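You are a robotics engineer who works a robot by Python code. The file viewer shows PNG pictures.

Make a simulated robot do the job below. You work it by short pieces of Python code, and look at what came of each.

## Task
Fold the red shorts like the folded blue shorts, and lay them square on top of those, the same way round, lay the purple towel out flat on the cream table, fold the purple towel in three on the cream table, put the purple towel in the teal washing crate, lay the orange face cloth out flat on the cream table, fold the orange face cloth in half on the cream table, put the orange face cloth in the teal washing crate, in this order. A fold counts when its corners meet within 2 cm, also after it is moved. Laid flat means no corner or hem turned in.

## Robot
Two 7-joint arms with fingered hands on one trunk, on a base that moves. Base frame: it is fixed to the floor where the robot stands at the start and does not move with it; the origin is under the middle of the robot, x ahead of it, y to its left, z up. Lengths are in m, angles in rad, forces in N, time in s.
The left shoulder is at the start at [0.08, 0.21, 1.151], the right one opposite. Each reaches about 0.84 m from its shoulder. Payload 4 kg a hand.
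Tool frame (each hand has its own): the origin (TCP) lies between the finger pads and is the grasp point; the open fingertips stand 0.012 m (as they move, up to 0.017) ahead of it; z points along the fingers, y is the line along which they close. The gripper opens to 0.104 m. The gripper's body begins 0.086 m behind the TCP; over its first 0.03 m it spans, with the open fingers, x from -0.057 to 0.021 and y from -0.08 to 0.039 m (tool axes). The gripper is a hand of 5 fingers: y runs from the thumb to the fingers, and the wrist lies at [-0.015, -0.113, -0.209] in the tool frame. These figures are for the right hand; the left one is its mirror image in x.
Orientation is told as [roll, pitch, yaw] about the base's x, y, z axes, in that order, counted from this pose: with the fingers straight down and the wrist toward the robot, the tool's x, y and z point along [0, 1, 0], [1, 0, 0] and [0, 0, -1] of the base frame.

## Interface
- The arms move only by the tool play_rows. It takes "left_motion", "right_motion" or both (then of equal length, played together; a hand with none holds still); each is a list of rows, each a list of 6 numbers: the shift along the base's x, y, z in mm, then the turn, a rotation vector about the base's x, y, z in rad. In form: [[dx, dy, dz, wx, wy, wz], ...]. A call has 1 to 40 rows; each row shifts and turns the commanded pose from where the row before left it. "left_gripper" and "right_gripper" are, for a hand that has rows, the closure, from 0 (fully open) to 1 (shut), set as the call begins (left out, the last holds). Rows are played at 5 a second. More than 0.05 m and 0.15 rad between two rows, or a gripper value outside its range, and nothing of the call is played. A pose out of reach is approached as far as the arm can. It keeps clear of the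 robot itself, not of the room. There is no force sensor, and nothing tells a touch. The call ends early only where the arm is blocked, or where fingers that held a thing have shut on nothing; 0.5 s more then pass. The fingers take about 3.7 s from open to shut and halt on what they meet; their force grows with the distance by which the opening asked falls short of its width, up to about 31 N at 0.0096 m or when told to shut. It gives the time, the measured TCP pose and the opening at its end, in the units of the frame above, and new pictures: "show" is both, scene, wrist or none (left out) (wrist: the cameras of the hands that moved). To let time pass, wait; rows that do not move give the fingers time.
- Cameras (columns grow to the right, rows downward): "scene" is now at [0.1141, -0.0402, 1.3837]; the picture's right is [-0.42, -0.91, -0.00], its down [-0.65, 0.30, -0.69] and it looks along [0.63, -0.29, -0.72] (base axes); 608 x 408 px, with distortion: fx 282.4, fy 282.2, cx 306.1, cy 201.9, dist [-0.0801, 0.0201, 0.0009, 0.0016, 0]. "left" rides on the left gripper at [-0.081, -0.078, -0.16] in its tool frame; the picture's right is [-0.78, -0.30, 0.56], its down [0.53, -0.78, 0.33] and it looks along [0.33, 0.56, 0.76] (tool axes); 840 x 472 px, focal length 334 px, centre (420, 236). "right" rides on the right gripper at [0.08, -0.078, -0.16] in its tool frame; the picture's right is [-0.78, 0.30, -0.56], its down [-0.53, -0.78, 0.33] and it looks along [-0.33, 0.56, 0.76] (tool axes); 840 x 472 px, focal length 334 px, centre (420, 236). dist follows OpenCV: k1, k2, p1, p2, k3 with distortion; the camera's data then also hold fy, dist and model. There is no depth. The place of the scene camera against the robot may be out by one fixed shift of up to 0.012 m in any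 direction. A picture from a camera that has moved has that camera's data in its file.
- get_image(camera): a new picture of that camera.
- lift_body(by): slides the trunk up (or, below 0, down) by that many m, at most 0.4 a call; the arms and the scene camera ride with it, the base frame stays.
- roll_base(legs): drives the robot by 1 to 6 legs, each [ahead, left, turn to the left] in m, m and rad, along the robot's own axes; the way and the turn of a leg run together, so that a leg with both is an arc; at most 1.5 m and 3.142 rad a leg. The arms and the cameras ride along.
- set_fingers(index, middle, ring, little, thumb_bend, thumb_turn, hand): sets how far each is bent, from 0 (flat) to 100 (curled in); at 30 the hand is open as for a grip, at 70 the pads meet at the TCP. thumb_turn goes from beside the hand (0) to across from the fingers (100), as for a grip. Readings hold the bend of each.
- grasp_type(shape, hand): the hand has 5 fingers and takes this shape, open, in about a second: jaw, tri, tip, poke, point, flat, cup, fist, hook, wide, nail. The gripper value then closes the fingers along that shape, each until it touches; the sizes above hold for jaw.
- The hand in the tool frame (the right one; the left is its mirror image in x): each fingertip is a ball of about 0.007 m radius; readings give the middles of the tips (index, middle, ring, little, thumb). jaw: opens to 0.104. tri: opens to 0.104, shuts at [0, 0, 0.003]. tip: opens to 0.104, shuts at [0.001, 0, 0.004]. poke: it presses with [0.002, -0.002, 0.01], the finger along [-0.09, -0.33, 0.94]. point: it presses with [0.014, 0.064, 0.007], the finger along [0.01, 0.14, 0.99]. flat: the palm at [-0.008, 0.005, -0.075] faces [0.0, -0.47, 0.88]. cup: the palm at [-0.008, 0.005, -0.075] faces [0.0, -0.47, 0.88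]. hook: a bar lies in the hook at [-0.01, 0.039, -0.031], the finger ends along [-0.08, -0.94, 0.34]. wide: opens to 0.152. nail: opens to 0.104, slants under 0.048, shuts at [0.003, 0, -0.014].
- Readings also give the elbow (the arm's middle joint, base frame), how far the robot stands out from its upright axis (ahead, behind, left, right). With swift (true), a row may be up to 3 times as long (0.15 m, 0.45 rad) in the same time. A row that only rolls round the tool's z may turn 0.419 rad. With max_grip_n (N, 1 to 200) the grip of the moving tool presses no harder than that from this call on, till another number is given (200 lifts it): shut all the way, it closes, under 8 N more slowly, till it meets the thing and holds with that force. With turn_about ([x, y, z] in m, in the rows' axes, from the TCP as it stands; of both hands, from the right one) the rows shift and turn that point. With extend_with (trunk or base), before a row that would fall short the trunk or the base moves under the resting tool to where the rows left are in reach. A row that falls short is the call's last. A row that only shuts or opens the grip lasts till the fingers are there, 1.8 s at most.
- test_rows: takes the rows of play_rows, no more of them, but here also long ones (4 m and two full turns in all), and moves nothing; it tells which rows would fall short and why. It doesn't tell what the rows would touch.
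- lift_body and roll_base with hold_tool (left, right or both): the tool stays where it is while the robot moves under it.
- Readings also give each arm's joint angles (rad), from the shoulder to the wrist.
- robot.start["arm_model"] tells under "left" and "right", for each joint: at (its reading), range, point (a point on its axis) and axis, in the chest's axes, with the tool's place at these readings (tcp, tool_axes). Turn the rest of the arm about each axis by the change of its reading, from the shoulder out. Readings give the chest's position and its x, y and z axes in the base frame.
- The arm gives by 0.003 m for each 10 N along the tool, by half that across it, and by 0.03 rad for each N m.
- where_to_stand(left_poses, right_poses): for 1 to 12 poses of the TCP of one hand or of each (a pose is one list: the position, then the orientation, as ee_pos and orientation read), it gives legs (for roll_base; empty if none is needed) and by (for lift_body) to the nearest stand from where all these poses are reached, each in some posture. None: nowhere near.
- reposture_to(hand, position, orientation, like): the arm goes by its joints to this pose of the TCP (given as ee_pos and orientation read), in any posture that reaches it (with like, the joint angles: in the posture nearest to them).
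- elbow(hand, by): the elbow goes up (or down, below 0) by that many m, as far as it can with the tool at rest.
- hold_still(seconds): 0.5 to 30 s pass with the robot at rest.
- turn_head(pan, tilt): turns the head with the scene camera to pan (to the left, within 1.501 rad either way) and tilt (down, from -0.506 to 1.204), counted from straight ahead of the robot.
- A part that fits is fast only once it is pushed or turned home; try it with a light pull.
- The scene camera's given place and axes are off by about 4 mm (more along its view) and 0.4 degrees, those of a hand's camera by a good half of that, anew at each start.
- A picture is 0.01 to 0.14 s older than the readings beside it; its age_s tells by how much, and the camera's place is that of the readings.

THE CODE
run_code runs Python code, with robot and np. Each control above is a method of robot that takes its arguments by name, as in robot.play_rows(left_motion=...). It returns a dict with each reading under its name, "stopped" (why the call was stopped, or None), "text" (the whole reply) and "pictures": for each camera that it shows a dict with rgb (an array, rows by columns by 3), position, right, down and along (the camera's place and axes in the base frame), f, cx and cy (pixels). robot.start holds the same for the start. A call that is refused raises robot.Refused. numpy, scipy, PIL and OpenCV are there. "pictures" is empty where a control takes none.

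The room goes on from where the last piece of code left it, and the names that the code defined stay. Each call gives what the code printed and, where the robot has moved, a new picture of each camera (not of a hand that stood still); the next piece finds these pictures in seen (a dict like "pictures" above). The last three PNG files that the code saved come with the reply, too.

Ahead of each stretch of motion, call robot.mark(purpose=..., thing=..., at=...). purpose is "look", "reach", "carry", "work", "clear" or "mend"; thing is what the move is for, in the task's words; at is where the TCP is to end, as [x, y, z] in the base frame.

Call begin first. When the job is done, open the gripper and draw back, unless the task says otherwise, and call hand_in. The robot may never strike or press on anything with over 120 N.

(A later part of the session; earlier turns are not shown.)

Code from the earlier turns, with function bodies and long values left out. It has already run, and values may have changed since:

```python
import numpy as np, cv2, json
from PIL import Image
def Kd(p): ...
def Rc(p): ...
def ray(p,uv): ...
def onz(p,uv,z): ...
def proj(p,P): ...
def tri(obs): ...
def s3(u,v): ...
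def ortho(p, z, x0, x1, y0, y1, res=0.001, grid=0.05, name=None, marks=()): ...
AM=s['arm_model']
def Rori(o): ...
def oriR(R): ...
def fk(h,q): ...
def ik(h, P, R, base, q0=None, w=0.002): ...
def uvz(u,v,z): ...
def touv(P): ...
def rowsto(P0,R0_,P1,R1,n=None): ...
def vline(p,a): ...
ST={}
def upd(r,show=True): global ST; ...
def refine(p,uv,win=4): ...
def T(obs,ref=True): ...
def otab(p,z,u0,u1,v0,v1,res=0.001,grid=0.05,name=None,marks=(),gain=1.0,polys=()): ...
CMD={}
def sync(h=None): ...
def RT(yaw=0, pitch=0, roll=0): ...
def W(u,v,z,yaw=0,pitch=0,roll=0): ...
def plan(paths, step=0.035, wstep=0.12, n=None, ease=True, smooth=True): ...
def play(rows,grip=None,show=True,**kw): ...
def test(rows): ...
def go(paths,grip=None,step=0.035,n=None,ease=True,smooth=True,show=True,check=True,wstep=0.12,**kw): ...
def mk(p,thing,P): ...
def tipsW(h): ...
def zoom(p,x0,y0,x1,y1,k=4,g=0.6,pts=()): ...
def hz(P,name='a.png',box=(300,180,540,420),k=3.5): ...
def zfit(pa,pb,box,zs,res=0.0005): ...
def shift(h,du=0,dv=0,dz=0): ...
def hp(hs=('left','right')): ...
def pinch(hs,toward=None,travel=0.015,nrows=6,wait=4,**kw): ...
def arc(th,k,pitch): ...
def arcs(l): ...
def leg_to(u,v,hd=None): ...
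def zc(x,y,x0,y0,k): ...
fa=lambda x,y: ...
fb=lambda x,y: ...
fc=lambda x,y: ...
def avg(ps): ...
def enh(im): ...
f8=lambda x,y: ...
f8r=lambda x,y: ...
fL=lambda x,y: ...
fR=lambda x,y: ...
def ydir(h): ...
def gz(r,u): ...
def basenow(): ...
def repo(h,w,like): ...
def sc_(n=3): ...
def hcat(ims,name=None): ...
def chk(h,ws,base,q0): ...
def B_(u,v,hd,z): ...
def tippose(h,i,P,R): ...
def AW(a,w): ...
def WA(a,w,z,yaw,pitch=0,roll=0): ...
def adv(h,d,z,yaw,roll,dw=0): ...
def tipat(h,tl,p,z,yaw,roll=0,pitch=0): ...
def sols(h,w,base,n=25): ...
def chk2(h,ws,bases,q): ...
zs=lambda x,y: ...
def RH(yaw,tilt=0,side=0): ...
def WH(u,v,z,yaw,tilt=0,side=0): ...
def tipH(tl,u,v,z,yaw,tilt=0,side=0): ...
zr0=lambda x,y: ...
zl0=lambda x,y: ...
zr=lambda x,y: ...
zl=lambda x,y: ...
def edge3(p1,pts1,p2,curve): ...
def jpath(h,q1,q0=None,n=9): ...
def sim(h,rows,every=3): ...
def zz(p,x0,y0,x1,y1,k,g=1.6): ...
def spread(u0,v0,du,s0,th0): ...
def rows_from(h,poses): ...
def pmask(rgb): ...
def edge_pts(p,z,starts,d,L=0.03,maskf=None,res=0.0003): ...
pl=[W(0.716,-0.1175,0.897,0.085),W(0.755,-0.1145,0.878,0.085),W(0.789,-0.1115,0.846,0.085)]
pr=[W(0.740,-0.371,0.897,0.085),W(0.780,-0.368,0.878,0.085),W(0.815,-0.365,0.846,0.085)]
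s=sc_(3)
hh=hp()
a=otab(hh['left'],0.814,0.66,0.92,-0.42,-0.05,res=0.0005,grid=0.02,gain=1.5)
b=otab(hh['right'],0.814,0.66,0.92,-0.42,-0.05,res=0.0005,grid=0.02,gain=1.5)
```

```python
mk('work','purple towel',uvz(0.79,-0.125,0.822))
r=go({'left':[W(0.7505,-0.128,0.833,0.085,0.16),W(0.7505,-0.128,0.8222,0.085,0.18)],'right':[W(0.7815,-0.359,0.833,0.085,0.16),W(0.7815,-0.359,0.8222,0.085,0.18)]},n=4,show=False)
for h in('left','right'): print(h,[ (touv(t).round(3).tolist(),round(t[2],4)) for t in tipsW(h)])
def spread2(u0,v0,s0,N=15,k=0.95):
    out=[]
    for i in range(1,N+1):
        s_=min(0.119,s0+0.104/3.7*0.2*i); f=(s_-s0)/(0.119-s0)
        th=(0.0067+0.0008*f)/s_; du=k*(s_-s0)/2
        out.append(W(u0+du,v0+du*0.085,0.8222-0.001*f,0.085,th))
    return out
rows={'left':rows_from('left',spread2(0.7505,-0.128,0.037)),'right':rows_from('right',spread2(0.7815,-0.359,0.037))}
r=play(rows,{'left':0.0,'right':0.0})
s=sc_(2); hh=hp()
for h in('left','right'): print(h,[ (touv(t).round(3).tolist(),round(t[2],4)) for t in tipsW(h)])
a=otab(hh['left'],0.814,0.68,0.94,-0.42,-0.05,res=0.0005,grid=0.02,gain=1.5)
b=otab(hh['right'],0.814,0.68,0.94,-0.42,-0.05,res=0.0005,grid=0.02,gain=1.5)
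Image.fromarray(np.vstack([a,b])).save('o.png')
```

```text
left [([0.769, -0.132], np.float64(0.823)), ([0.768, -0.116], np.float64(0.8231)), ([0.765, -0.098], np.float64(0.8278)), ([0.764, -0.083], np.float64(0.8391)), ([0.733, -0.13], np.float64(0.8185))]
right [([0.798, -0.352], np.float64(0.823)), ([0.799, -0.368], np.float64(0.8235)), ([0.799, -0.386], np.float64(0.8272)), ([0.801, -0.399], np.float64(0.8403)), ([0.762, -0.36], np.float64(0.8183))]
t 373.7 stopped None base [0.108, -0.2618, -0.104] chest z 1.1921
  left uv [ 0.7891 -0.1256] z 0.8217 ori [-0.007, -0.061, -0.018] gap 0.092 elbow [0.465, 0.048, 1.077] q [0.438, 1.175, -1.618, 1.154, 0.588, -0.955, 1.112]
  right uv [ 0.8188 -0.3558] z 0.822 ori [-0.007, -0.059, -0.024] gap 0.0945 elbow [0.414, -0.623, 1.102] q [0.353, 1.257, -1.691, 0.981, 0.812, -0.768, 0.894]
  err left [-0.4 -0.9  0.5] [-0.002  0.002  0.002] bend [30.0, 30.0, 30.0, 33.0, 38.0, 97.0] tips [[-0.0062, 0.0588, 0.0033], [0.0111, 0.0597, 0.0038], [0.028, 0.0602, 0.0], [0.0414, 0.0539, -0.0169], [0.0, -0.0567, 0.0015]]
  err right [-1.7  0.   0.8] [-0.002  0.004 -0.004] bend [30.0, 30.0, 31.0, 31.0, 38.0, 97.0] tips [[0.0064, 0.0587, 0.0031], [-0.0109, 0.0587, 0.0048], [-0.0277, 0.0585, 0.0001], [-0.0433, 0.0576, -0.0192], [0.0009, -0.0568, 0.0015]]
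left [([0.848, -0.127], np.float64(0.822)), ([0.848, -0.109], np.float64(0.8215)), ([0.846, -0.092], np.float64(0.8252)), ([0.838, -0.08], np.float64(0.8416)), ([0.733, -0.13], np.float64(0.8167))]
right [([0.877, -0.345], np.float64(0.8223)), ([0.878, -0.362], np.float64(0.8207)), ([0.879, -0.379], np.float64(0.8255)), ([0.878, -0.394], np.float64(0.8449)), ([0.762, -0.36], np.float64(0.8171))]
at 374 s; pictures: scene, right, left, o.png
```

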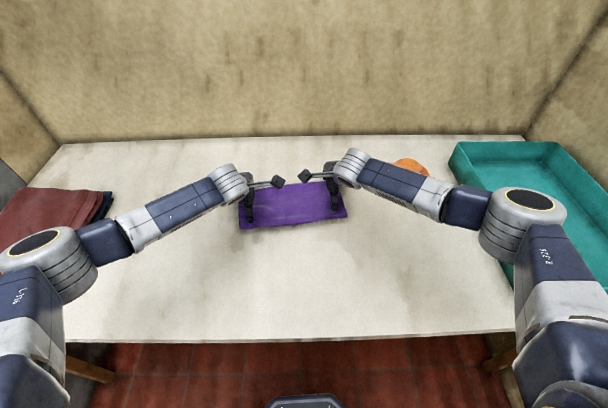

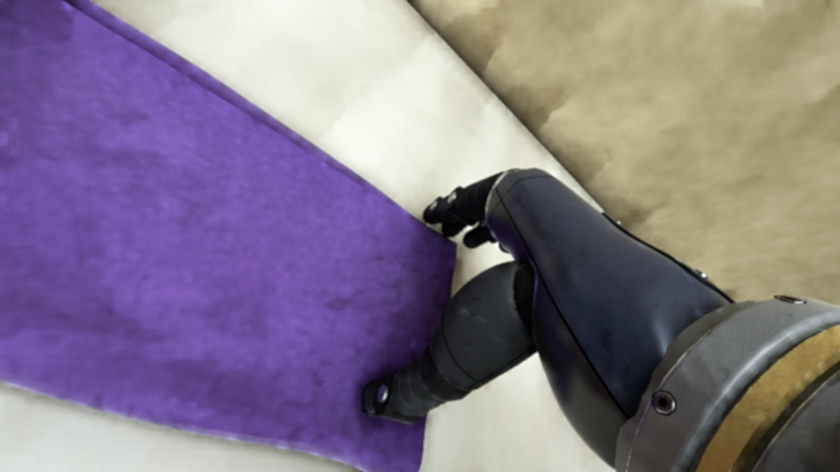

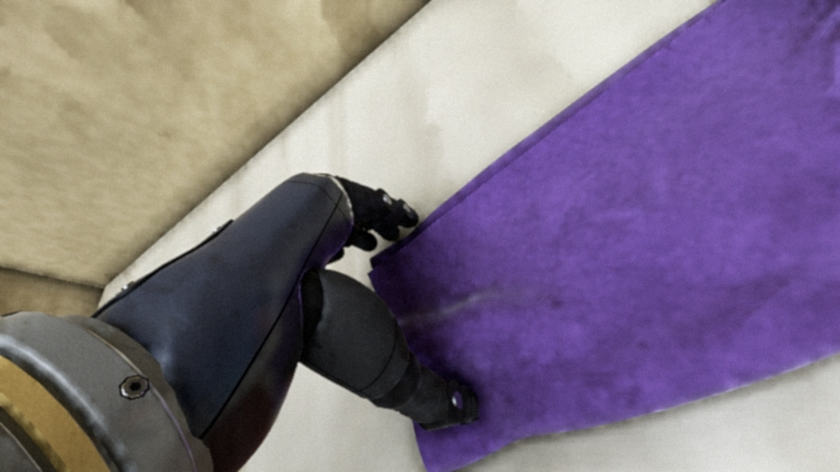

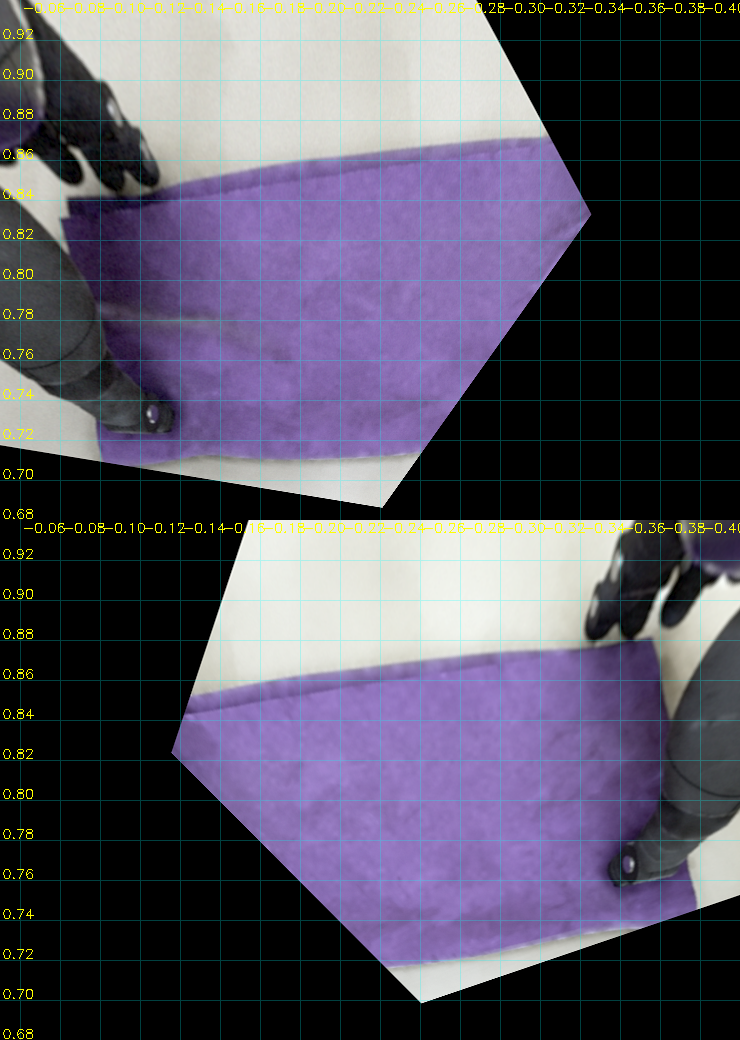

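```python
mk('clear','purple towel',uvz(0.80,-0.115,0.875))
r=go({'left':[W(0.790,-0.124,0.845,0.085,0.04),W(0.800,-0.112,0.875,0.085,0.0)],'right':[W(0.820,-0.357,0.845,0.085,0.04),W(0.828,-0.364,0.875,0.085,0.0)]},n=4)
s=sc_(3); hh=hp()
a=otab(hh['left'],0.812,0.68,0.92,-0.42,-0.05,res=0.0005,grid=0.02,gain=1.5)
b=otab(hh['right'],0.812,0.68,0.92,-0.42,-0.05,res=0.0005,grid=0.02,gain=1.5)
Image.fromarray(np.vstack([a,b])).save('o.png')
otab(s,0.812,0.6,1.0,-0.5,0.0,res=0.0006,name='o2.png',gain=1.3)
```

```text
t 375.9 stopped None base [0.108, -0.2618, -0.104] chest z 1.1921
  left uv [ 0.8    -0.1124] z 0.8753 ori [0.002, -0.005, -0.017] gap 0.0955 elbow [0.4751, 0.053, 1.109] q [0.442, 1.29, -1.546, 1.147, 0.777, -1.054, 0.967]
  right uv [ 0.8273 -0.3638] z 0.8747 ori [0.0, -0.003, -0.023] gap 0.0983 elbow [0.421, -0.627, 1.132] q [0.356, 1.363, -1.627, 0.972, 1.002, -0.88, 0.738]
  err left [-0.1 -0.4  0.3] [ 0.002 -0.005  0.003] bend [30.0, 30.0, 30.0, 32.0, 35.0, 97.0] tips [[-0.0062, 0.0588, 0.0033], [0.0111, 0.0597, 0.0038], [0.028, 0.0602, 0.0], [0.0441, 0.0549, -0.0176], [-0.0003, -0.059, 0.0006]]
  err right [-0.7  0.3 -0.3] [-0.    -0.003 -0.003] bend [30.0, 30.0, 31.0, 31.0, 34.0, 97.0] tips [[0.0064, 0.0587, 0.0031], [-0.0109, 0.0587, 0.0048], [-0.0277, 0.0585, 0.0001], [-0.0433, 0.0576, -0.0192], [-0.0004, -0.0589, 0.0022]]
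at 377 s; pictures: scene, right, left, o.png, o2.png
```

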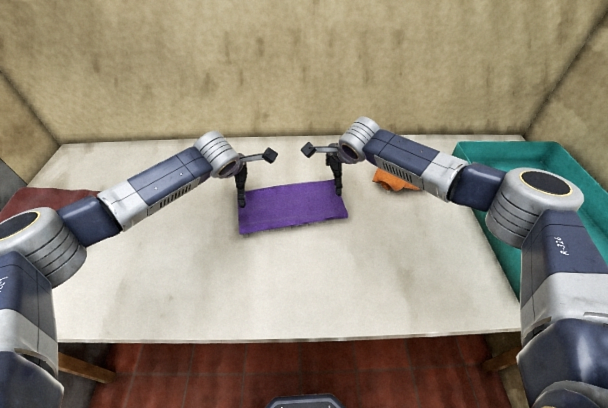

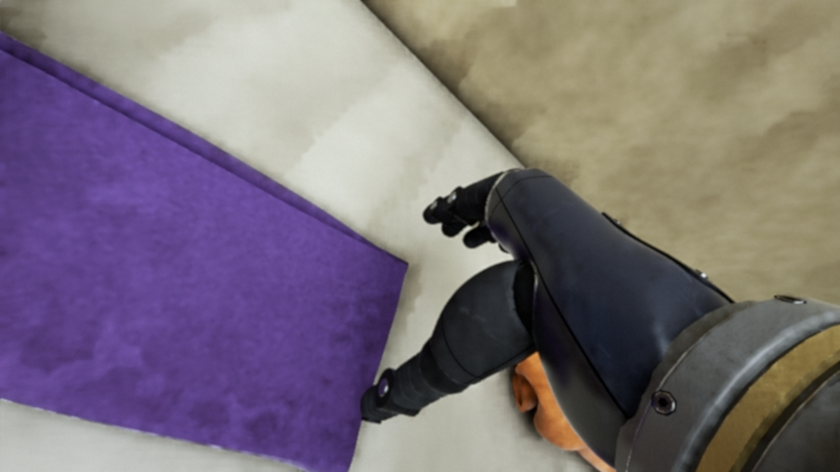

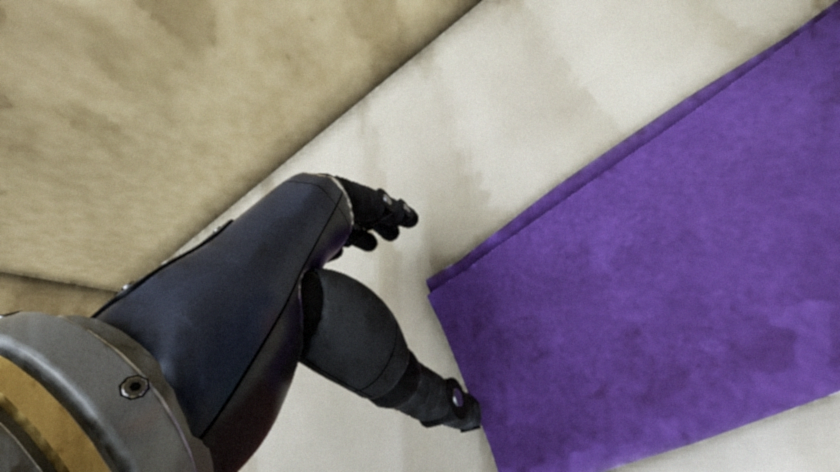

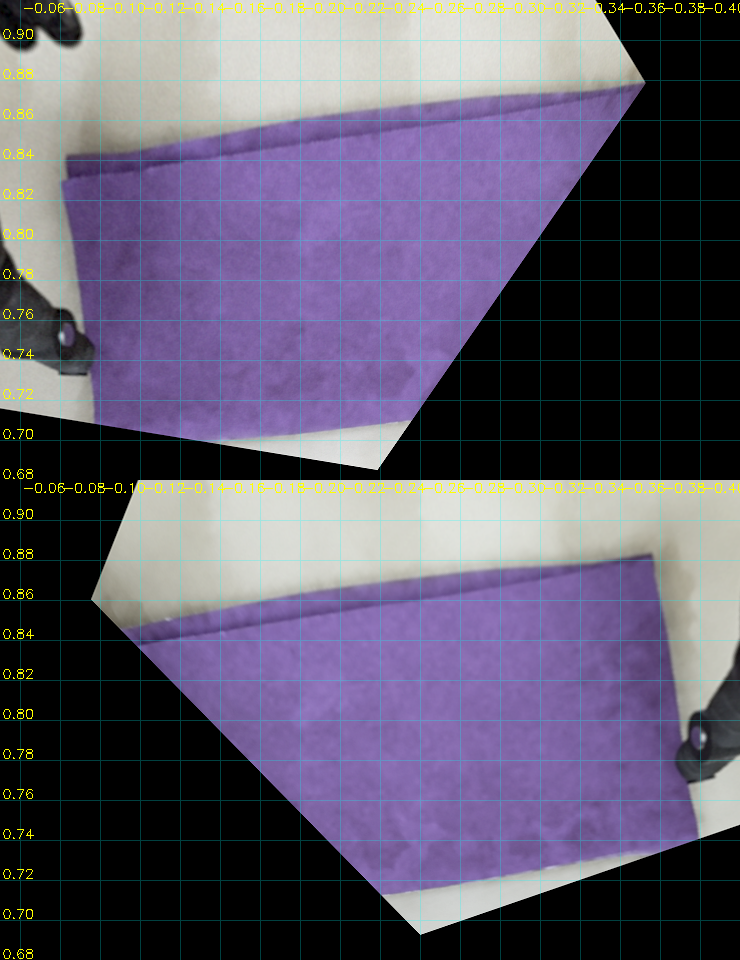

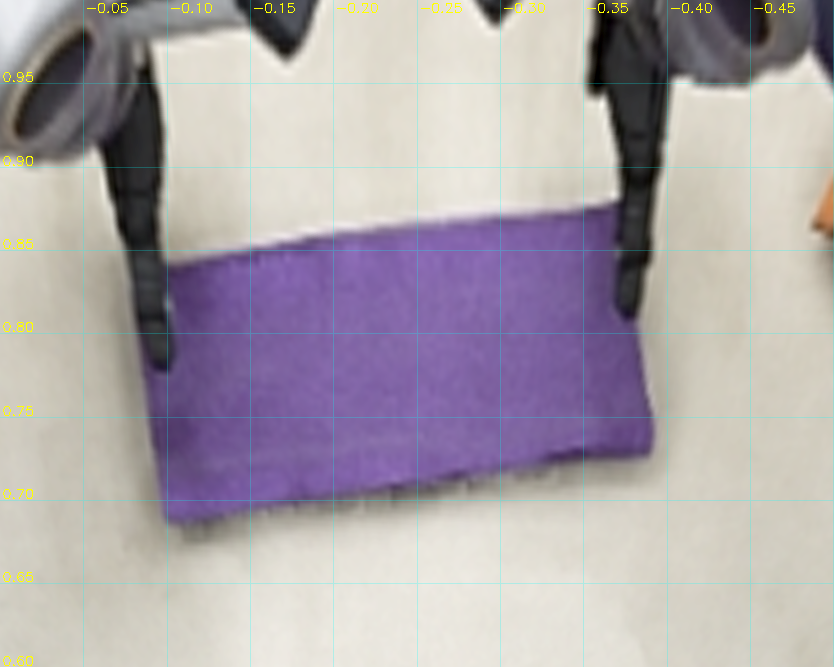

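```python
S_fold=s; H_fold=hh
mk('look','teal washing crate',CMD['right'][0])
r=robot.turn_head(pan=-0.62,tilt=0.75);upd(r,False)
s2=sc_(3)
Image.fromarray(cv2.resize(s2['rgb'],None,fx=2,fy=2,interpolation=cv2.INTER_CUBIC)).save('s.png')
Image.fromarray(zz(S_fold,430,120,608,330,4,1.3)).save('z.png')
print(s2['position'],touv(np.array(s2['position'])))
```

```text
[ 0.213  -0.3268  1.4297] [ 0.2461 -0.3027]
at 379 s; pictures: scene, s.png, z.png
```

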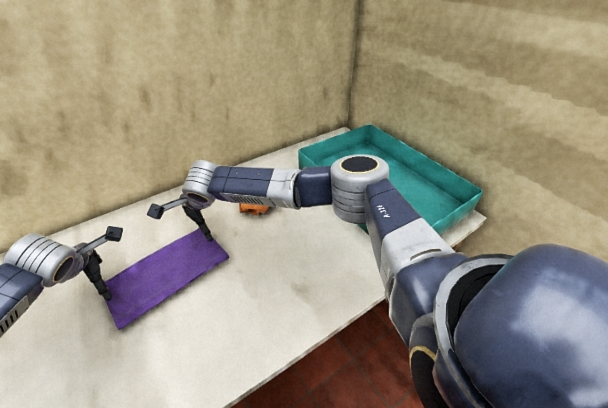

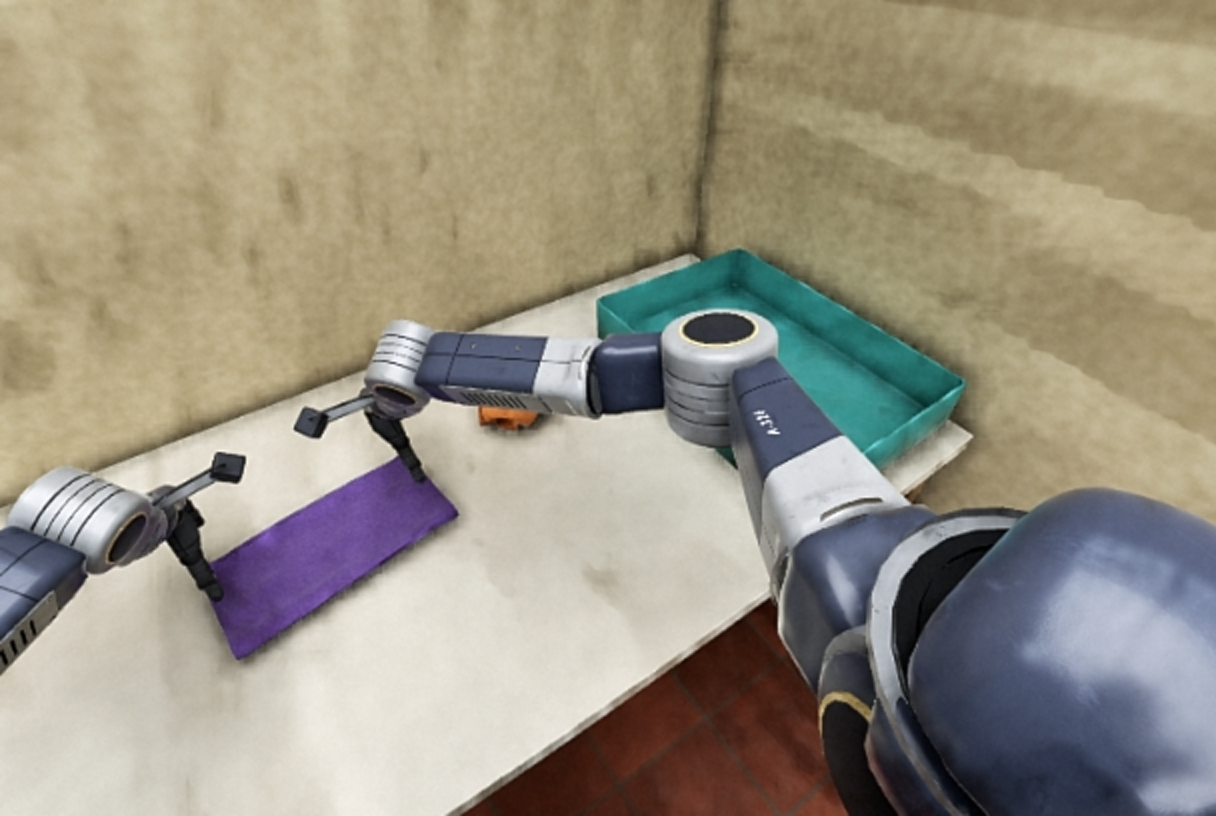

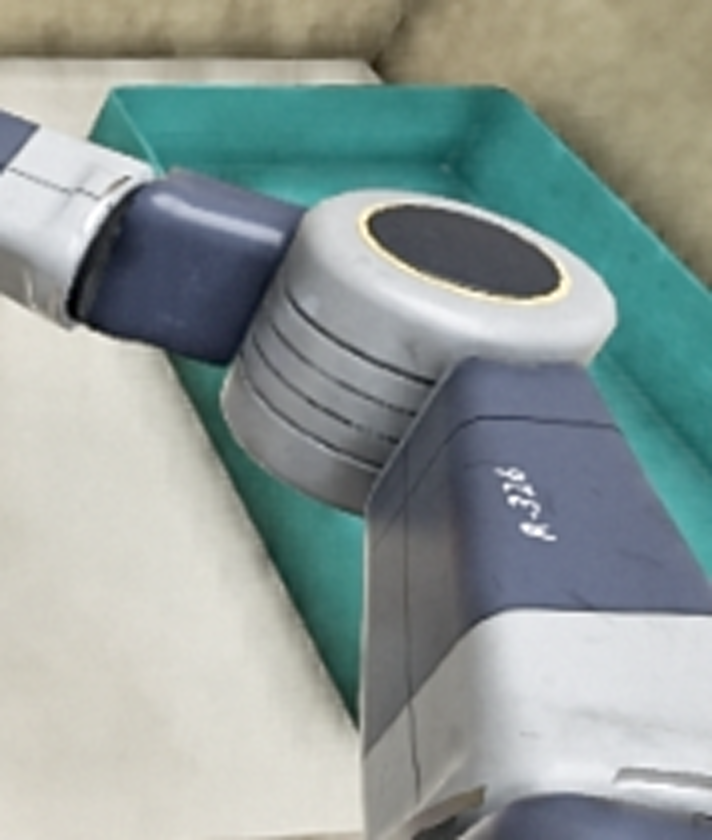

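```python
def h2(x,y): return ((x+.5)/2-.5,(y+.5)/2-.5)
for nm,pt in dict(FLtop=(597,298),FRtop=(740,249),NRtop=(967,383)).items():
    print(nm,[(z,touv(onz(s2,h2(*pt),z)).round(3).tolist()) for z in(0.86,0.88,0.90,0.92)])
for nm,pt in dict(FLbot=(599,336),FRin=(735,282),NRbot=(948,420),Nbot=(880,470),tabNR=(973,435),tabFR=(694,254)).items():
    print(nm,touv(onz(s2,h2(*pt),0.802)).round(3))
for nm,pt in dict(NLtop=(531,294),FLtop=(458,141.5),FRtop=(556,141.5)).items():
    print(nm,[(z,touv(onz(S_fold,pt,z)).round(3).tolist()) for z in(0.86,0.88,0.90,0.92)])
for nm,pt in dict(FLbot=(448,162),NLbot=(519,305),Nbot=(560,305)).items():
    print(nm,touv(onz(S_fold,pt,0.802)).round(3))
print({k:v for k,v in ST.items() if 'stand' in k or 'out' in k})
```

```text
FLtop [(0.86, [0.994, -0.799]), (0.88, [0.967, -0.782]), (0.9, [0.941, -0.764]), (0.92, [0.915, -0.747])]
FRtop [(0.86, [0.979, -1.155]), (0.88, [0.954, -1.125]), (0.9, [0.928, -1.096]), (0.92, [0.902, -1.066])]
NRtop [(0.86, [0.458, -1.144]), (0.88, [0.451, -1.114]), (0.9, [0.443, -1.085]), (0.92, [0.436, -1.055])]
FLbot [ 0.959 -0.779]
FRin [ 0.953 -1.127]
NRbot [ 0.448 -1.114]
Nbot [ 0.45  -0.931]
tabNR [ 0.406 -1.116]
tabFR [ 1.096 -1.137]
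NLtop [(0.86, [0.462, -0.744]), (0.88, [0.455, -0.726]), (0.9, [0.448, -0.709]), (0.92, [0.44, -0.691])]
FLtop [(0.86, [0.99, -0.798]), (0.88, [0.964, -0.779]), (0.9, [0.938, -0.76]), (0.92, [0.912, -0.74])]
FRtop [(0.86, [0.984, -1.159]), (0.88, [0.958, -1.127]), (0.9, [0.932, -1.095]), (0.92, [0.906, -1.062])]
FLbot [ 0.954 -0.771]
NLbot [ 0.461 -0.751]
Nbot [ 0.453 -0.849]
{'stands out': [0.77, 0.27, 0.42, 0.4], "left joints allow a turn about the tool's z of": [1.571, -1.396], "right joints allow a turn about the tool's z of": [1.222, -1.047], 'right hand out of reach, approached as far as the arm can': 'row 1'}
at 379 s; pictures: none, as the robot has not moved
```

```python
qL=ST['left_joint angles'];qR=ST['right_joint angles']
psi=0.137
bz=1.191
b1=B_(0.20,-0.2526,0,bz)
wl=[W(0.818,-0.111,0.817,psi,-0.096),W(0.795,-0.114,0.818,psi,-0.26),W(0.77,-0.118,0.99,psi,-0.1)]
wr=[W(0.856,-0.354,0.817,psi,-0.096),W(0.833,-0.357,0.818,psi,-0.26),W(0.805,-0.361,0.99,psi,-0.1)]
print(RT(0.5,-0.2).round(3));print(RH(0.5,-0.2).round(3))
ql=chk2('left',wl,[b1]*3,qL);qr=chk2('right',wr,[b1]*3,qR)
for (bu,bv,hd) in [(0.18,-0.52,-1.1),(0.2,-0.55,-1.0),(0.2,-0.5,-1.2)]:
    print('base',bu,bv,hd)
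    b=B_(bu,bv,hd,bz)
    yw=-1.57
    wl=[WH(0.80,-0.88,1.03,yw,0),WH(0.80,-0.88,0.92,yw,0),WH(0.80,-0.97,0.83,yw,0),WH(0.80,-0.97,0.83,yw,0.3)]
    wr=[WH(0.555,-0.88,1.03,yw,0),WH(0.555,-0.88,0.92,yw,0),WH(0.555,-0.97,0.83,yw,0),WH(0.555,-0.97,0.83,yw,0.3)]
    chk2('left',wl,[b]*4,ql);chk2('right',wr,[b]*4,qr)
print(AM['left']['range'],AM['right']['range'])
```

```text
[[-0.375  0.906 -0.198]
 [ 0.922  0.387  0.021]
 [ 0.095 -0.174 -0.98 ]]
[[-0.385  0.905 -0.183]
 [ 0.923  0.377 -0.076]
 [ 0.    -0.199 -0.98 ]]
left [ 0.818 -0.111] 0.817 [ 0.47  1.19 -1.61  1.17  0.75 -1.09  1.04] 0.0 elb [0.5181 0.1029] 1.081 wr [ 0.7243 -0.1102] 1.034
left [ 0.795 -0.114] 0.818 [ 0.43  1.21 -1.56  1.12  0.91 -1.21  0.92] 0.0 elb [0.525  0.0945] 1.086 wr [ 0.738  -0.1146] 1.049
left [ 0.77  -0.118] 0.99 [ 0.55  1.46 -1.39  1.52  0.97 -1.49  1.06] 0.0 elb [0.521  0.1323] 1.155 wr [ 0.6771 -0.1195] 1.209
right [ 0.856 -0.354] 0.817 [ 0.33  1.27 -1.65  0.93  1.05 -0.85  0.66] 0.0 elb [ 0.5421 -0.5733] 1.104 wr [ 0.7667 -0.383 ] 1.038
right [ 0.833 -0.357] 0.818 [ 0.31  1.28 -1.6   0.87  1.2  -1.    0.52] 0.0 elb [ 0.5464 -0.5669] 1.107 wr [ 0.7803 -0.3882] 1.049
right [ 0.805 -0.361] 0.99 [ 0.52  1.55 -1.48  1.35  1.18 -1.23  0.74] 0.0 elb [ 0.5294 -0.625 ] 1.184 wr [ 0.7157 -0.393 ] 1.21
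base 0.18 -0.52 -1.1
left [ 0.8  -0.88] 1.03 [ 0.96  1.37 -1.    1.07  1.4  -1.37 -0.48] 0.0001 elb [ 0.696  -0.5169] 1.12 wr [ 0.8156 -0.7659] 1.24
left [ 0.8  -0.88] 0.92 [ 0.98  1.16 -1.09  1.06  1.32 -1.2  -0.58] 0.0 elb [ 0.677  -0.5078] 1.064 wr [ 0.8145 -0.7675] 1.127
left [ 0.8  -0.97] 0.83 [ 0.61  1.16 -1.05  0.53  1.37 -0.96 -0.79] 0.0 elb [ 0.652 -0.605] 1.061 wr [ 0.8135 -0.8584] 1.04
left [ 0.8  -0.97] 0.83 [ 0.76  0.97 -0.92  0.72  1.49 -0.82 -1.03] 0.0 elb [ 0.636  -0.5584] 1.011 wr [ 0.8139 -0.8014] 0.998
right [ 0.555 -0.88 ] 1.03 [-0.47  1.67 -1.56  0.93  1.02 -1.8   1.78] 0.0 elb [ 0.2601 -0.8746] 1.221 wr [ 0.5395 -0.7671] 1.24
right [ 0.555 -0.88 ] 0.92 [-0.48  1.48 -1.65  0.92  0.93 -1.65  1.89] 0.0 elb [ 0.261  -0.8735] 1.166 wr [ 0.54  -0.765] 1.131
right [ 0.555 -0.97 ] 0.83 [-0.46  1.33 -1.71  0.62  0.88 -1.34  1.74] 0.0 elb [ 0.251  -0.8745] 1.122 wr [ 0.5413 -0.8539] 1.042
right [ 0.555 -0.97 ] 0.83 [-0.55  1.29 -1.86  0.63  0.69 -1.43  1.96] 0.0 elb [ 0.2676 -0.8506] 1.114 wr [ 0.5397 -0.8021] 0.997
base 0.2 -0.55 -1.0
left [ 0.8  -0.88] 1.03 [ 0.9   1.35 -1.03  1.17  1.4  -1.38 -0.42] 0.0001 elb [ 0.7116 -0.5122] 1.116 wr [ 0.8147 -0.7679] 1.237
left [ 0.8  -0.88] 0.92 [ 0.93  1.14 -1.13  1.16  1.3  -1.2  -0.52] 0.0 elb [ 0.6913 -0.5013] 1.059 wr [ 0.8147 -0.7673] 1.126
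left [ 0.8  -0.97] 0.83 [ 0.58  1.12 -1.1   0.68  1.33 -0.96 -0.69] 0.0 elb [ 0.6708 -0.593 ] 1.052 wr [ 0.8148 -0.8573] 1.04
left [ 0.8  -0.97] 0.83 [ 0.73  0.93 -0.98  0.84  1.45 -0.8  -0.95] 0.0 elb [ 0.6501 -0.5489] 1.002 wr [ 0.8171 -0.7981] 0.998
right [ 0.555 -0.88 ] 1.03 [-0.33  1.67 -1.54  1.18  1.06 -1.92  1.95] 0.0 elb [ 0.288  -0.9299] 1.221 wr [ 0.5398 -0.764 ] 1.239
right [ 0.555 -0.88 ] 0.92 [-0.33  1.47 -1.66  1.17  0.95 -1.76  2.06] 0.0 elb [ 0.2889 -0.9288] 1.165 wr [ 0.5396 -0.7665] 1.128
right [ 0.555 -0.97 ] 0.83 [-0.24  1.33 -1.77  0.96  0.85 -1.47  1.94] 0.0 elb [ 0.2653 -0.9434] 1.125 wr [ 0.54   -0.8567] 1.037
right [ 0.555 -0.97 ] 0.83 [-0.37  1.3  -1.9   0.94  0.68 -1.59  2.12] 0.0 elb [ 0.2906 -0.9156] 1.119 wr [ 0.5401 -0.7988] 0.995
base 0.2 -0.5 -1.2
left [ 0.8  -0.88] 1.03 [ 1.09  1.35 -1.01  1.18  1.38 -1.38 -0.41] 0.0001 elb [ 0.7166 -0.5117] 1.113 wr [ 0.816  -0.7646] 1.242
left [ 0.8  -0.88] 0.92 [ 1.12  1.14 -1.11  1.17  1.28 -1.21 -0.51] 0.0 elb [ 0.6953 -0.5009] 1.056 wr [ 0.817  -0.7646] 1.131
left [ 0.8  -0.97] 0.83 [ 0.77  1.11 -1.09  0.69  1.31 -0.96 -0.68] 0.0 elb [ 0.6736 -0.5907] 1.05 wr [ 0.8141 -0.8561] 1.038
left [ 0.8  -0.97] 0.83 [ 0.91  0.92 -0.97  0.85  1.43 -0.8  -0.93] 0.0 elb [ 0.6529 -0.5466] 1.0 wr [ 0.8143 -0.8004] 0.997
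right [ 0.555 -0.88 ] 1.03 [-0.51  1.67 -1.56  0.91  1.01 -1.76  1.71] 0.0 elb [ 0.2528 -0.8532] 1.222 wr [ 0.5397 -0.7674] 1.24
right [ 0.555 -0.88 ] 0.92 [-0.52  1.48 -1.65  0.9   0.92 -1.6   1.82] 0.0 elb [ 0.2537 -0.8521] 1.165 wr [ 0.5404 -0.7654] 1.131
right [ 0.555 -0.97 ] 0.83 [-0.53  1.32 -1.7   0.54  0.88 -1.28  1.65] 0.0 elb [ 0.2509 -0.8444] 1.121 wr [ 0.5392 -0.8565] 1.037
right [ 0.555 -0.97 ] 0.83 [-0.61  1.29 -1.86  0.59  0.67 -1.36  1.91] 0.0 elb [ 0.264  -0.8259] 1.113 wr [ 0.5405 -0.7985] 0.998
[[-1.8675, 1.8675], [-1.15192, 2.16421], [-2.56563, 2.56563], [0.03491, 2.56563], [-2.86234, 2.86234], [-2.00713, 2.00713], [-3.00197, 3.00197]] [[-1.8675, 1.8675], [-1.15192, 2.16421], [-2.56563, 2.56563], [0.03491, 2.56563], [-2.86234, 2.86234], [-2.00713, 2.00713], [-3.00197, 3.00197]]
at 379 s; pictures: none, as the robot has not moved
```

```python
b1=B_(0.25,-0.49,0,1.191)
wl=[tuple(CMD['left']),WH(0.818,-0.111,0.817,psi,-0.096),WH(0.795,-0.114,0.818,psi,-0.26),WH(0.77,-0.118,0.93,psi,-0.15)]
wr=[tuple(CMD['right']),WH(0.856,-0.354,0.817,psi,-0.096),WH(0.833,-0.357,0.818,psi,-0.26),WH(0.805,-0.361,0.93,psi,-0.15)]
def pair(cu,cv,z,yaw,tilt,w=0.2455):
    d=np.array([-np.sin(yaw),np.cos(yaw)])*w/2
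    return WH(cu+d[0],cv+d[1],z,yaw,tilt),WH(cu-d[0],cv-d[1],z,yaw,tilt)
def rel(b,c):
    d=np.array(c[:2])-np.array(b[:2]);h=b[2]
    return np.array([d[0]*np.cos(h)+d[1]*np.sin(h),-d[0]*np.sin(h)+d[1]*np.cos(h)])
bF=(0.19,-0.56,-1.1)
print(rel(bF,(0.675,-0.875)))
a,b=pair(0.25+0.50,-0.49+0.27,1.04,-0.47,-0.1)
ql=chk2('left',wl+[a],[b1]*5,qL);qr=chk2('right',wr+[b],[b1]*5,qR)
bb=B_(*bF,1.191)
ps=[pair(0.675,-0.875,1.04,-1.57,-0.1),pair(0.675,-0.865,0.92,-1.57,-0.05),pair(0.675,-0.955,0.83,-1.57,0),pair(0.675,-0.98,0.82,-1.57,-0.08)]
chk2('left',[p[0] for p in ps],[bb]*4,ql);chk2('right',[p[1] for p in ps],[bb]*4,qr)
```

```text
[0.50072444 0.28935279]
left [ 0.8   -0.112] 0.875 [ 1.23  1.29 -1.66  1.51  0.99 -0.88  0.51] 0.0 elb [0.4062 0.0006] 1.109 wr [ 0.6852 -0.1079] 1.085
left [ 0.818 -0.111] 0.817 [ 1.09  1.22 -1.69  1.28  1.   -0.87  0.5 ] 0.0 elb [ 0.4424 -0.0187] 1.09 wr [ 0.723 -0.108] 1.035
left [ 0.795 -0.114] 0.818 [ 1.05  1.26 -1.67  1.24  1.14 -1.03  0.43] 0.0 elb [ 0.4546 -0.0205] 1.1 wr [ 0.7368 -0.1064] 1.05
left [ 0.77  -0.118] 0.93 [ 1.21  1.42 -1.55  1.57  1.17 -1.16  0.54] 0.0 elb [0.4125 0.0073] 1.145 wr [ 0.6882 -0.1167] 1.155
left [ 0.8056 -0.1106] 1.04 [ 1.09  1.51 -1.23  1.24  1.59 -1.36 -0.35] 0.0 elb [ 0.4489 -0.004 ] 1.167 wr [ 0.731  -0.0556] 1.258
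right [ 0.828 -0.364] 0.875 [-0.16  1.37 -1.64  1.    0.81 -1.15  1.28] 0.0 elb [ 0.6216 -0.6695] 1.133 wr [ 0.7168 -0.3893] 1.087
right [ 0.856 -0.354] 0.817 [-0.32  1.28 -1.57  0.59  0.94 -0.97  0.99] 0.0 elb [ 0.607  -0.6268] 1.105 wr [ 0.7661 -0.3805] 1.038
right [ 0.833 -0.357] 0.818 [-0.35  1.29 -1.49  0.51  1.08 -1.09  0.83] 0.0 elb [ 0.605 -0.617] 1.107 wr [ 0.7802 -0.3802] 1.05
right [ 0.805 -0.361] 0.93 [-0.16  1.45 -1.5   1.    1.   -1.31  1.08] 0.0 elb [ 0.6246 -0.6692] 1.154 wr [ 0.7276 -0.3874] 1.155
right [ 0.6944 -0.3294] 1.04 [-0.41  1.65 -1.43  1.11  1.05 -1.92  1.85] 0.0 elb [ 0.6111 -0.5983] 1.211 wr [ 0.6032 -0.2997] 1.26
left [ 0.7977 -0.8749] 1.04 [ 1.1   1.51 -1.22  1.19  1.6  -1.37 -0.41] 0.0 elb [ 0.7139 -0.515 ] 1.167 wr [ 0.8123 -0.7829] 1.259
left [ 0.7977 -0.8649] 0.92 [ 1.19  1.26 -1.34  1.25  1.48 -1.15 -0.51] 0.0 elb [ 0.696  -0.4877] 1.094 wr [ 0.8132 -0.7624] 1.135
left [ 0.7977 -0.9549] 0.83 [ 0.89  1.14 -1.34  0.88  1.47 -0.92 -0.65] 0.0 elb [ 0.6836 -0.5705] 1.061 wr [ 0.8126 -0.8415] 1.039
left [ 0.7977 -0.9799] 0.82 [ 0.73  1.19 -1.33  0.68  1.48 -0.95 -0.66] 0.0 elb [ 0.6793 -0.6162] 1.074 wr [ 0.8156 -0.8812] 1.039
right [ 0.5523 -0.8751] 1.04 [-0.47  1.65 -1.44  1.01  1.04 -1.9   1.83] 0.0 elb [ 0.2714 -0.9146] 1.214 wr [ 0.5376 -0.7858] 1.258
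right [ 0.5523 -0.8651] 0.92 [-0.5   1.44 -1.57  1.03  0.92 -1.75  1.98] 0.0 elb [ 0.2746 -0.9072] 1.153 wr [ 0.5377 -0.7642] 1.135
right [ 0.5523 -0.9551] 0.83 [-0.44  1.3  -1.68  0.83  0.81 -1.48  1.88] 0.0 elb [ 0.2566 -0.9182] 1.115 wr [ 0.5373 -0.8394] 1.039
right [ 0.5523 -0.9801] 0.82 [-0.4   1.29 -1.64  0.74  0.86 -1.4   1.77] 0.0 elb [ 0.2483 -0.9251] 1.11 wr [ 0.5372 -0.8856] 1.038
at 379 s; pictures: none, as the robot has not moved
```

```python
mk('reach','purple towel',uvz(0.818,-0.111,0.817))
r=robot.turn_head(pan=0.42,tilt=0.85);upd(r,False)
r=robot.roll_base(legs=[leg_to(0.26,-0.48,0.0)],hold_tool='both');upd(r);sync()
print(r['text'][:300])
s=sc_(3); hh=hp()
a=otab(hh['left'],0.812,0.68,0.92,-0.42,-0.05,res=0.0005,grid=0.02,gain=1.5)
b=otab(hh['right'],0.812,0.68,0.92,-0.42,-0.05,res=0.0005,grid=0.02,gain=1.5)
Image.fromarray(np.vstack([a,b])).save('o.png')
print('fold L',edge_pts(hh['left'],0.808,[(0.85,v) for v in(-0.095,-0.105,-0.12,-0.15,-0.2)],(-1,0),0.025))
print('fold R',edge_pts(hh['right'],0.808,[(0.88,v) for v in(-0.25,-0.3,-0.34,-0.355,-0.365)],(-1,0),0.025))
print('side L',edge_pts(hh['left'],0.812,[(u,-0.087) for u in(0.78,0.80,0.82)],(0,-1),0.018))
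print('side R',edge_pts(hh['right'],0.812,[(u,-0.383) for u in(0.82,0.84,0.86)],(0,1),0.018))
```

```text
t 386.7 stopped None base [0.2079, -0.5037, -0.104] chest z 1.1903
  left uv [ 0.7965 -0.1105] z 0.8748 ori [0.0, -0.005, -0.017] gap 0.0955 elbow [0.401, -0.032, 1.103] q [1.272, 1.269, -1.658, 1.588, 0.939, -0.911, 0.553]
  right uv [ 0.8237 -0.3618] z 0.8752 ori [-0.002, -0.003, -0.023] gap 0.0983 elbow [0.557, -0.738, 1.128] q [-0.115, 1.356, -1.635, 1.107, 0.766, -1.203, 1.332]
time_s: 386.7
left_ee_pos: [0.7805, -0.1934, 0.8748]
left_orientation: [0.0, -0.005, -0.017]
left_finger_gap: 0.0955
left_shape: jaw
left_bend: [30.0, 30.0, 30.0, 32.0, 35.0, 97.0]
left_fingertips: [[-0.0062, 0.0588, 0.0033], [0.0111, 0.0597, 0.0038], [0.028, 0.0602, 0.0], [0.043, 0.0563, -0.0186], 
fold L [[0.8435, -0.095], [0.8438, -0.105], [0.8459, -0.12], [0.8519, -0.15], [0.8615, -0.2]]
fold R [[0.8711, -0.25], [0.8762, -0.3], [0.8786, -0.34], [0.8804, -0.355], [0.8819, -0.365]]
side L [[0.78, -0.0882], [0.8, -0.0852], [0.82, -0.081]]
side R [[0.82, -0.3848], [0.84, -0.3821], [0.86, -0.3782]]
at 387 s; pictures: scene, right, o.png
```

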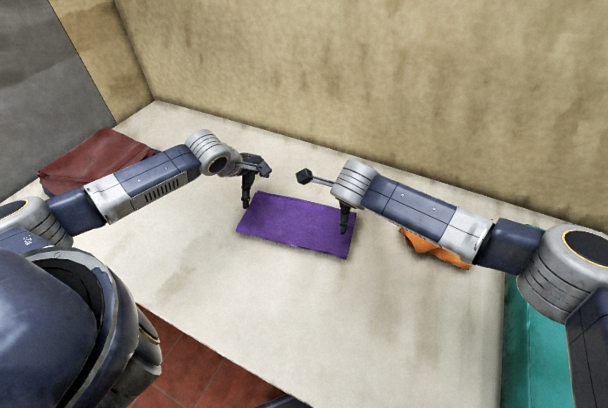

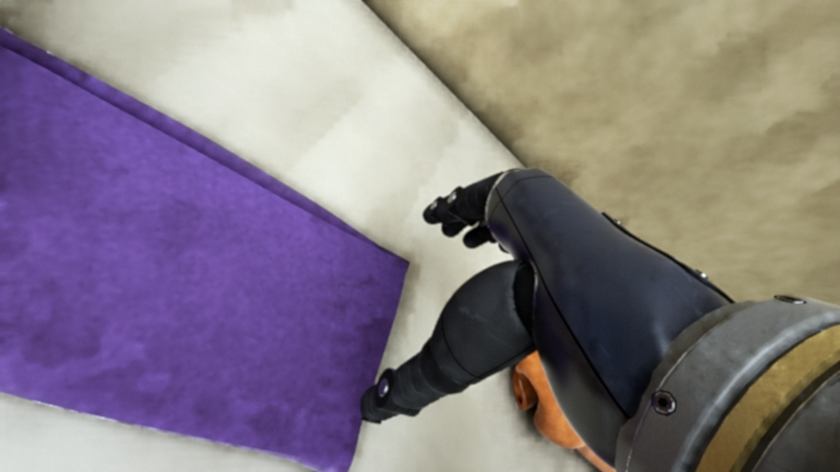

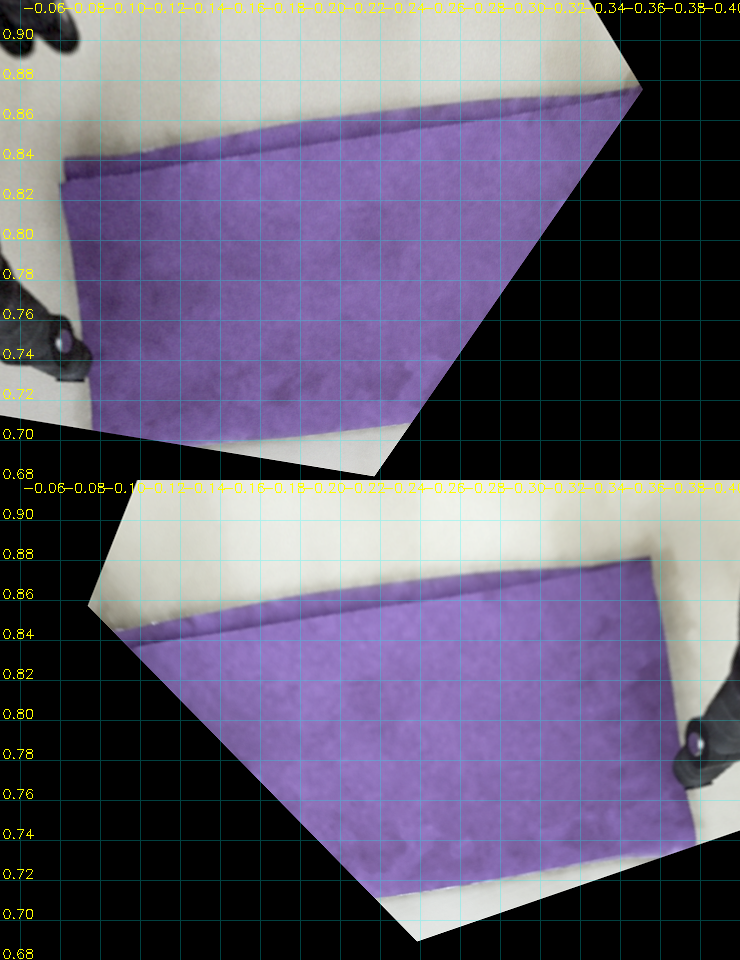

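```python
pinL=(0.7830,-0.1150);pinR=(0.8205,-0.3570);yL=0.13;yR=0.14
def pinpose(pin,yaw,half,tilt,z=0.8163): return tipH((0,-half,0.003),pin[0],pin[1],z,yaw,tilt)
r=go({'left':[pinpose(pinL,yL,0.036,-0.09,0.838),pinpose(pinL,yL,0.036,-0.10,0.828)],'right':[pinpose(pinR,yR,0.036,-0.09,0.838),pinpose(pinR,yR,0.036,-0.10,0.828)]},grip={'left':0.45,'right':0.45},n=8,show=False)
print(ST['left_finger_gap'],ST['right_finger_gap'])
r=go({'left':[pinpose(pinL,yL,0.036,-0.10)],'right':[pinpose(pinR,yR,0.036,-0.10)]},n=3)
for h in('left','right'): print(h,[ (touv(t).round(4).tolist(),round(t[2],4)) for t in tipsW(h)])
hh=hp()
Image.fromarray(np.hstack([zz(hh['left'],350,180,550,410,3),zz(hh['right'],290,180,490,410,3)])).save('z.png')
```

```text
0.057 0.0574
t 393.3 stopped None base [0.2079, -0.5037, -0.104] chest z 1.1912
  left uv [ 0.8191 -0.1113] z 0.8168 ori [0.0, 0.103, 0.021] gap 0.057 elbow [0.441, -0.056, 1.086] q [1.108, 1.206, -1.679, 1.339, 0.97, -0.899, 0.52]
  right uv [ 0.8565 -0.354 ] z 0.8172 ori [0.002, 0.096, 0.038] gap 0.0577 elbow [0.549, -0.702, 1.1] q [-0.243, 1.264, -1.566, 0.726, 0.878, -1.012, 1.038]
  err left [ 0.2 -1.   1.1] [-0.     0.003 -0.004] bend [48.0, 48.0, 48.0, 48.0, 48.0, 100.0] tips [[-0.0065, 0.0356, 0.0045], [0.0115, 0.0351, 0.0037], [0.0289, 0.0366, 0.0007], [0.0425, 0.0375, -0.0116], [0.0003, -0.0374, 0.0038]]
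  err right [ 0.  -2.   1.5] [ 0.002 -0.004  0.003] bend [48.0, 48.0, 48.0, 48.0, 48.0, 100.0] tips [[0.0059, 0.0346, 0.0039], [-0.012, 0.0356, 0.0043], [-0.0274, 0.0363, 0.0004], [-0.0418, 0.0374, -0.0128], [-0.0001, -0.0361, 0.0027]]
left [([0.8546, -0.1133], np.float64(0.8087)), ([0.8519, -0.0955], np.float64(0.8095)), ([0.8515, -0.078], np.float64(0.8123)), ([0.8519, -0.0643], np.float64(0.8245)), ([0.7817, -0.1157], np.float64(0.8169))]
right [([0.8894, -0.3433], np.float64(0.81)), ([0.8929, -0.3609], np.float64(0.8095)), ([0.8961, -0.376], np.float64(0.8133)), ([0.9005, -0.3899], np.float64(0.8263)), ([0.8207, -0.3592], np.float64(0.818))]
at 393 s; pictures: scene, right, left, z.png
```

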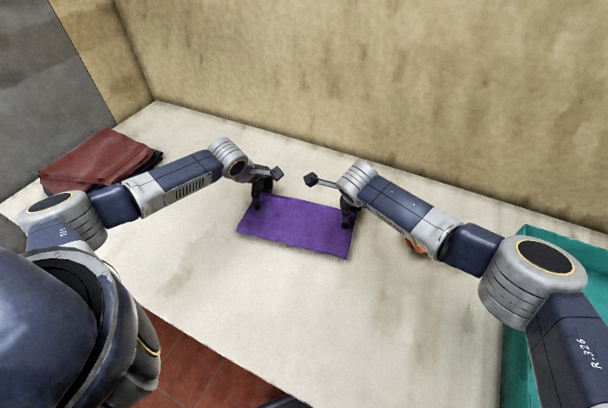

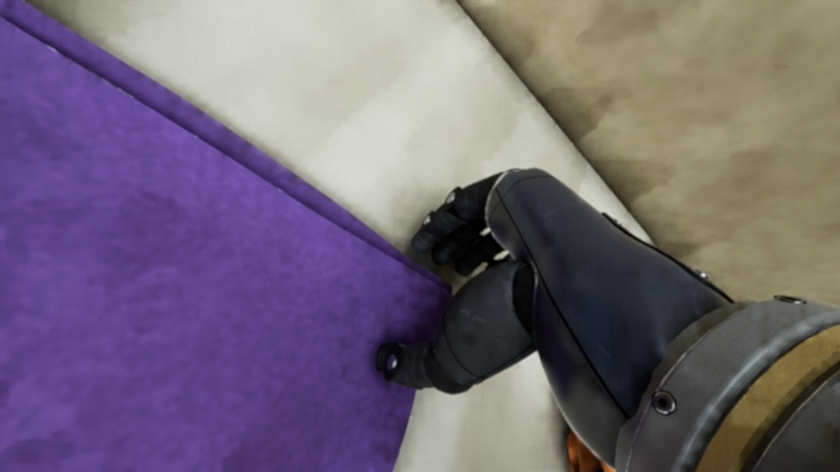

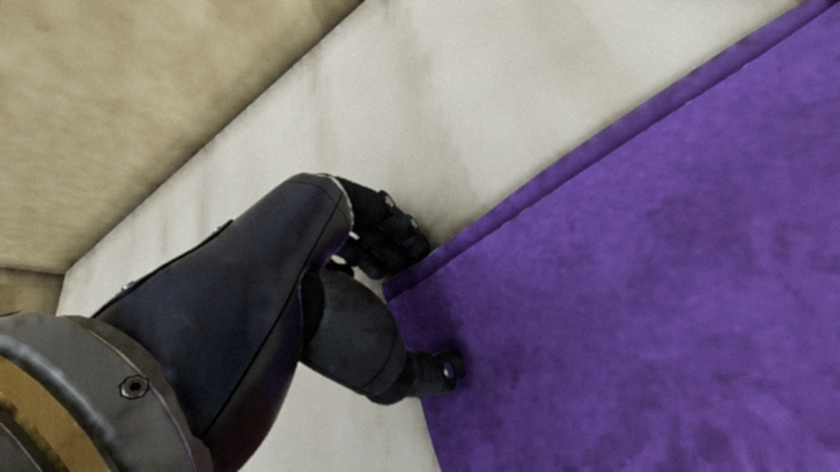

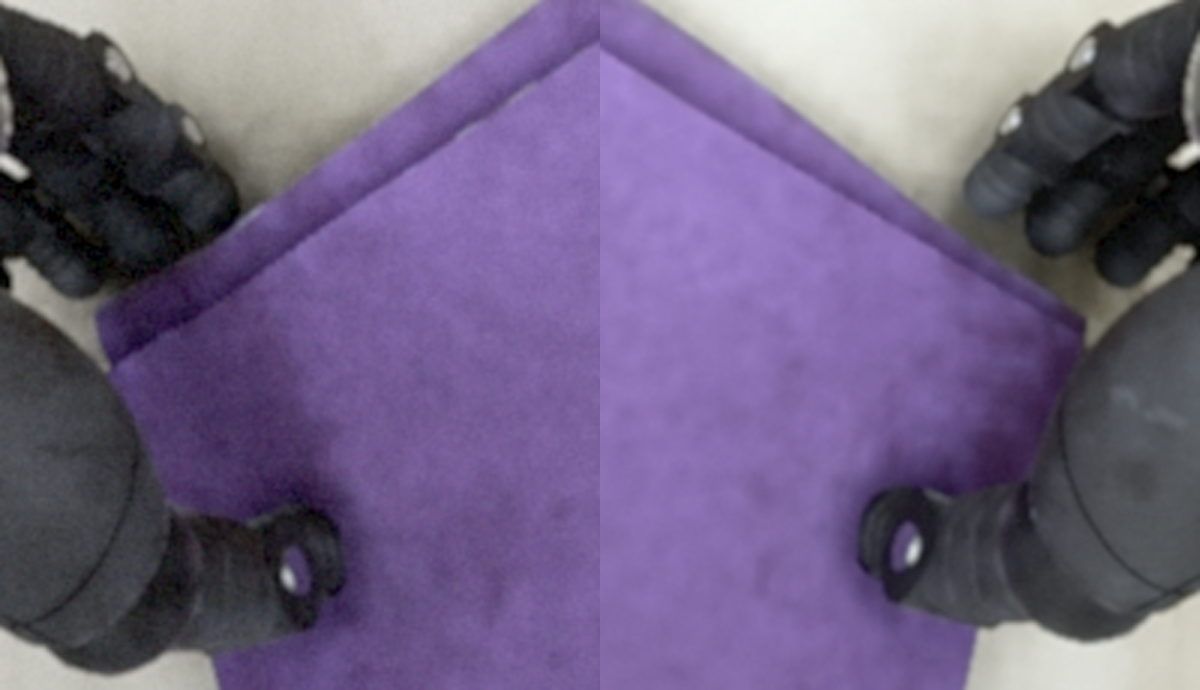

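```python
def closeposes(pin,yaw,h0=0.036,h1=0.013,N=8,dz=0.0068,z=0.8163,tmax=0.24):
    out=[]
    for i in range(1,N+1):
        hf=h0+(h1-h0)*i/N
        out.append(pinpose(pin,yaw,hf,-min(tmax,dz/(2*hf)),z))
    return out
rows={'left':rows_from('left',closeposes(pinL,yL))+[[0]*6]*3,'right':rows_from('right',closeposes(pinR,yR))+[[0]*6]*3}
print(test(rows))
r=play(rows,{'left':1.0,'right':1.0})
for h in('left','right'): print(h,[ (touv(t).round(4).tolist(),round(t[2],4)) for t in tipsW(h)])
hh=hp()
Image.fromarray(np.hstack([zz(hh['left'],350,180,550,410,3),zz(hh['right'],290,180,490,410,3)])).save('z.png')
```

```text
every row is in reach
t 395.9 stopped None base [0.2079, -0.5037, -0.104] chest z 1.1902
  left uv [ 0.7959 -0.1148] z 0.818 ori [0.0, 0.244, 0.023] gap 0.0 elbow [0.449, -0.056, 1.094] q [1.084, 1.239, -1.665, 1.323, 1.084, -1.037, 0.469]
  right uv [ 0.8333 -0.3563] z 0.817 ori [0.004, 0.239, 0.037] gap 0.0007 elbow [0.55, -0.696, 1.104] q [-0.26, 1.281, -1.531, 0.684, 1.026, -1.105, 0.93]
  err left [-0.5 -1.5  1.9] [-0.     0.004 -0.002] bend [68.0, 70.0, 71.0, 72.0, 65.0, 100.0] tips [[-0.0079, 0.0057, 0.0051], [0.0069, 0.0039, 0.0038], [0.0284, 0.0003, -0.0001], [0.0424, 0.0018, -0.0122], [-0.0013, -0.016, 0.0035]]
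  err right [-0.5 -1.1  0.9] [ 0.004 -0.001  0.001] bend [70.0, 70.0, 72.0, 72.0, 64.0, 100.0] tips [[0.0048, 0.0044, 0.0042], [-0.0105, 0.0048, 0.0053], [-0.0284, -0.0008, -0.0004], [-0.0427, 0.0021, -0.0118], [-0.0015, -0.0172, 0.0033]]
left [([0.8012, -0.1221], np.float64(0.8117)), ([0.7979, -0.1076], np.float64(0.8134)), ([0.7926, -0.0866], np.float64(0.818)), ([0.7952, -0.0722], np.float64(0.8294)), ([0.7798, -0.1182], np.float64(0.8185))]
right [([0.8359, -0.3511], np.float64(0.8119)), ([0.8382, -0.3662], np.float64(0.8107)), ([0.8367, -0.3845], np.float64(0.8175)), ([0.8441, -0.398], np.float64(0.8278)), ([0.8162, -0.3603], np.float64(0.8179))]
at 396 s; pictures: scene, right, left, z.png
```

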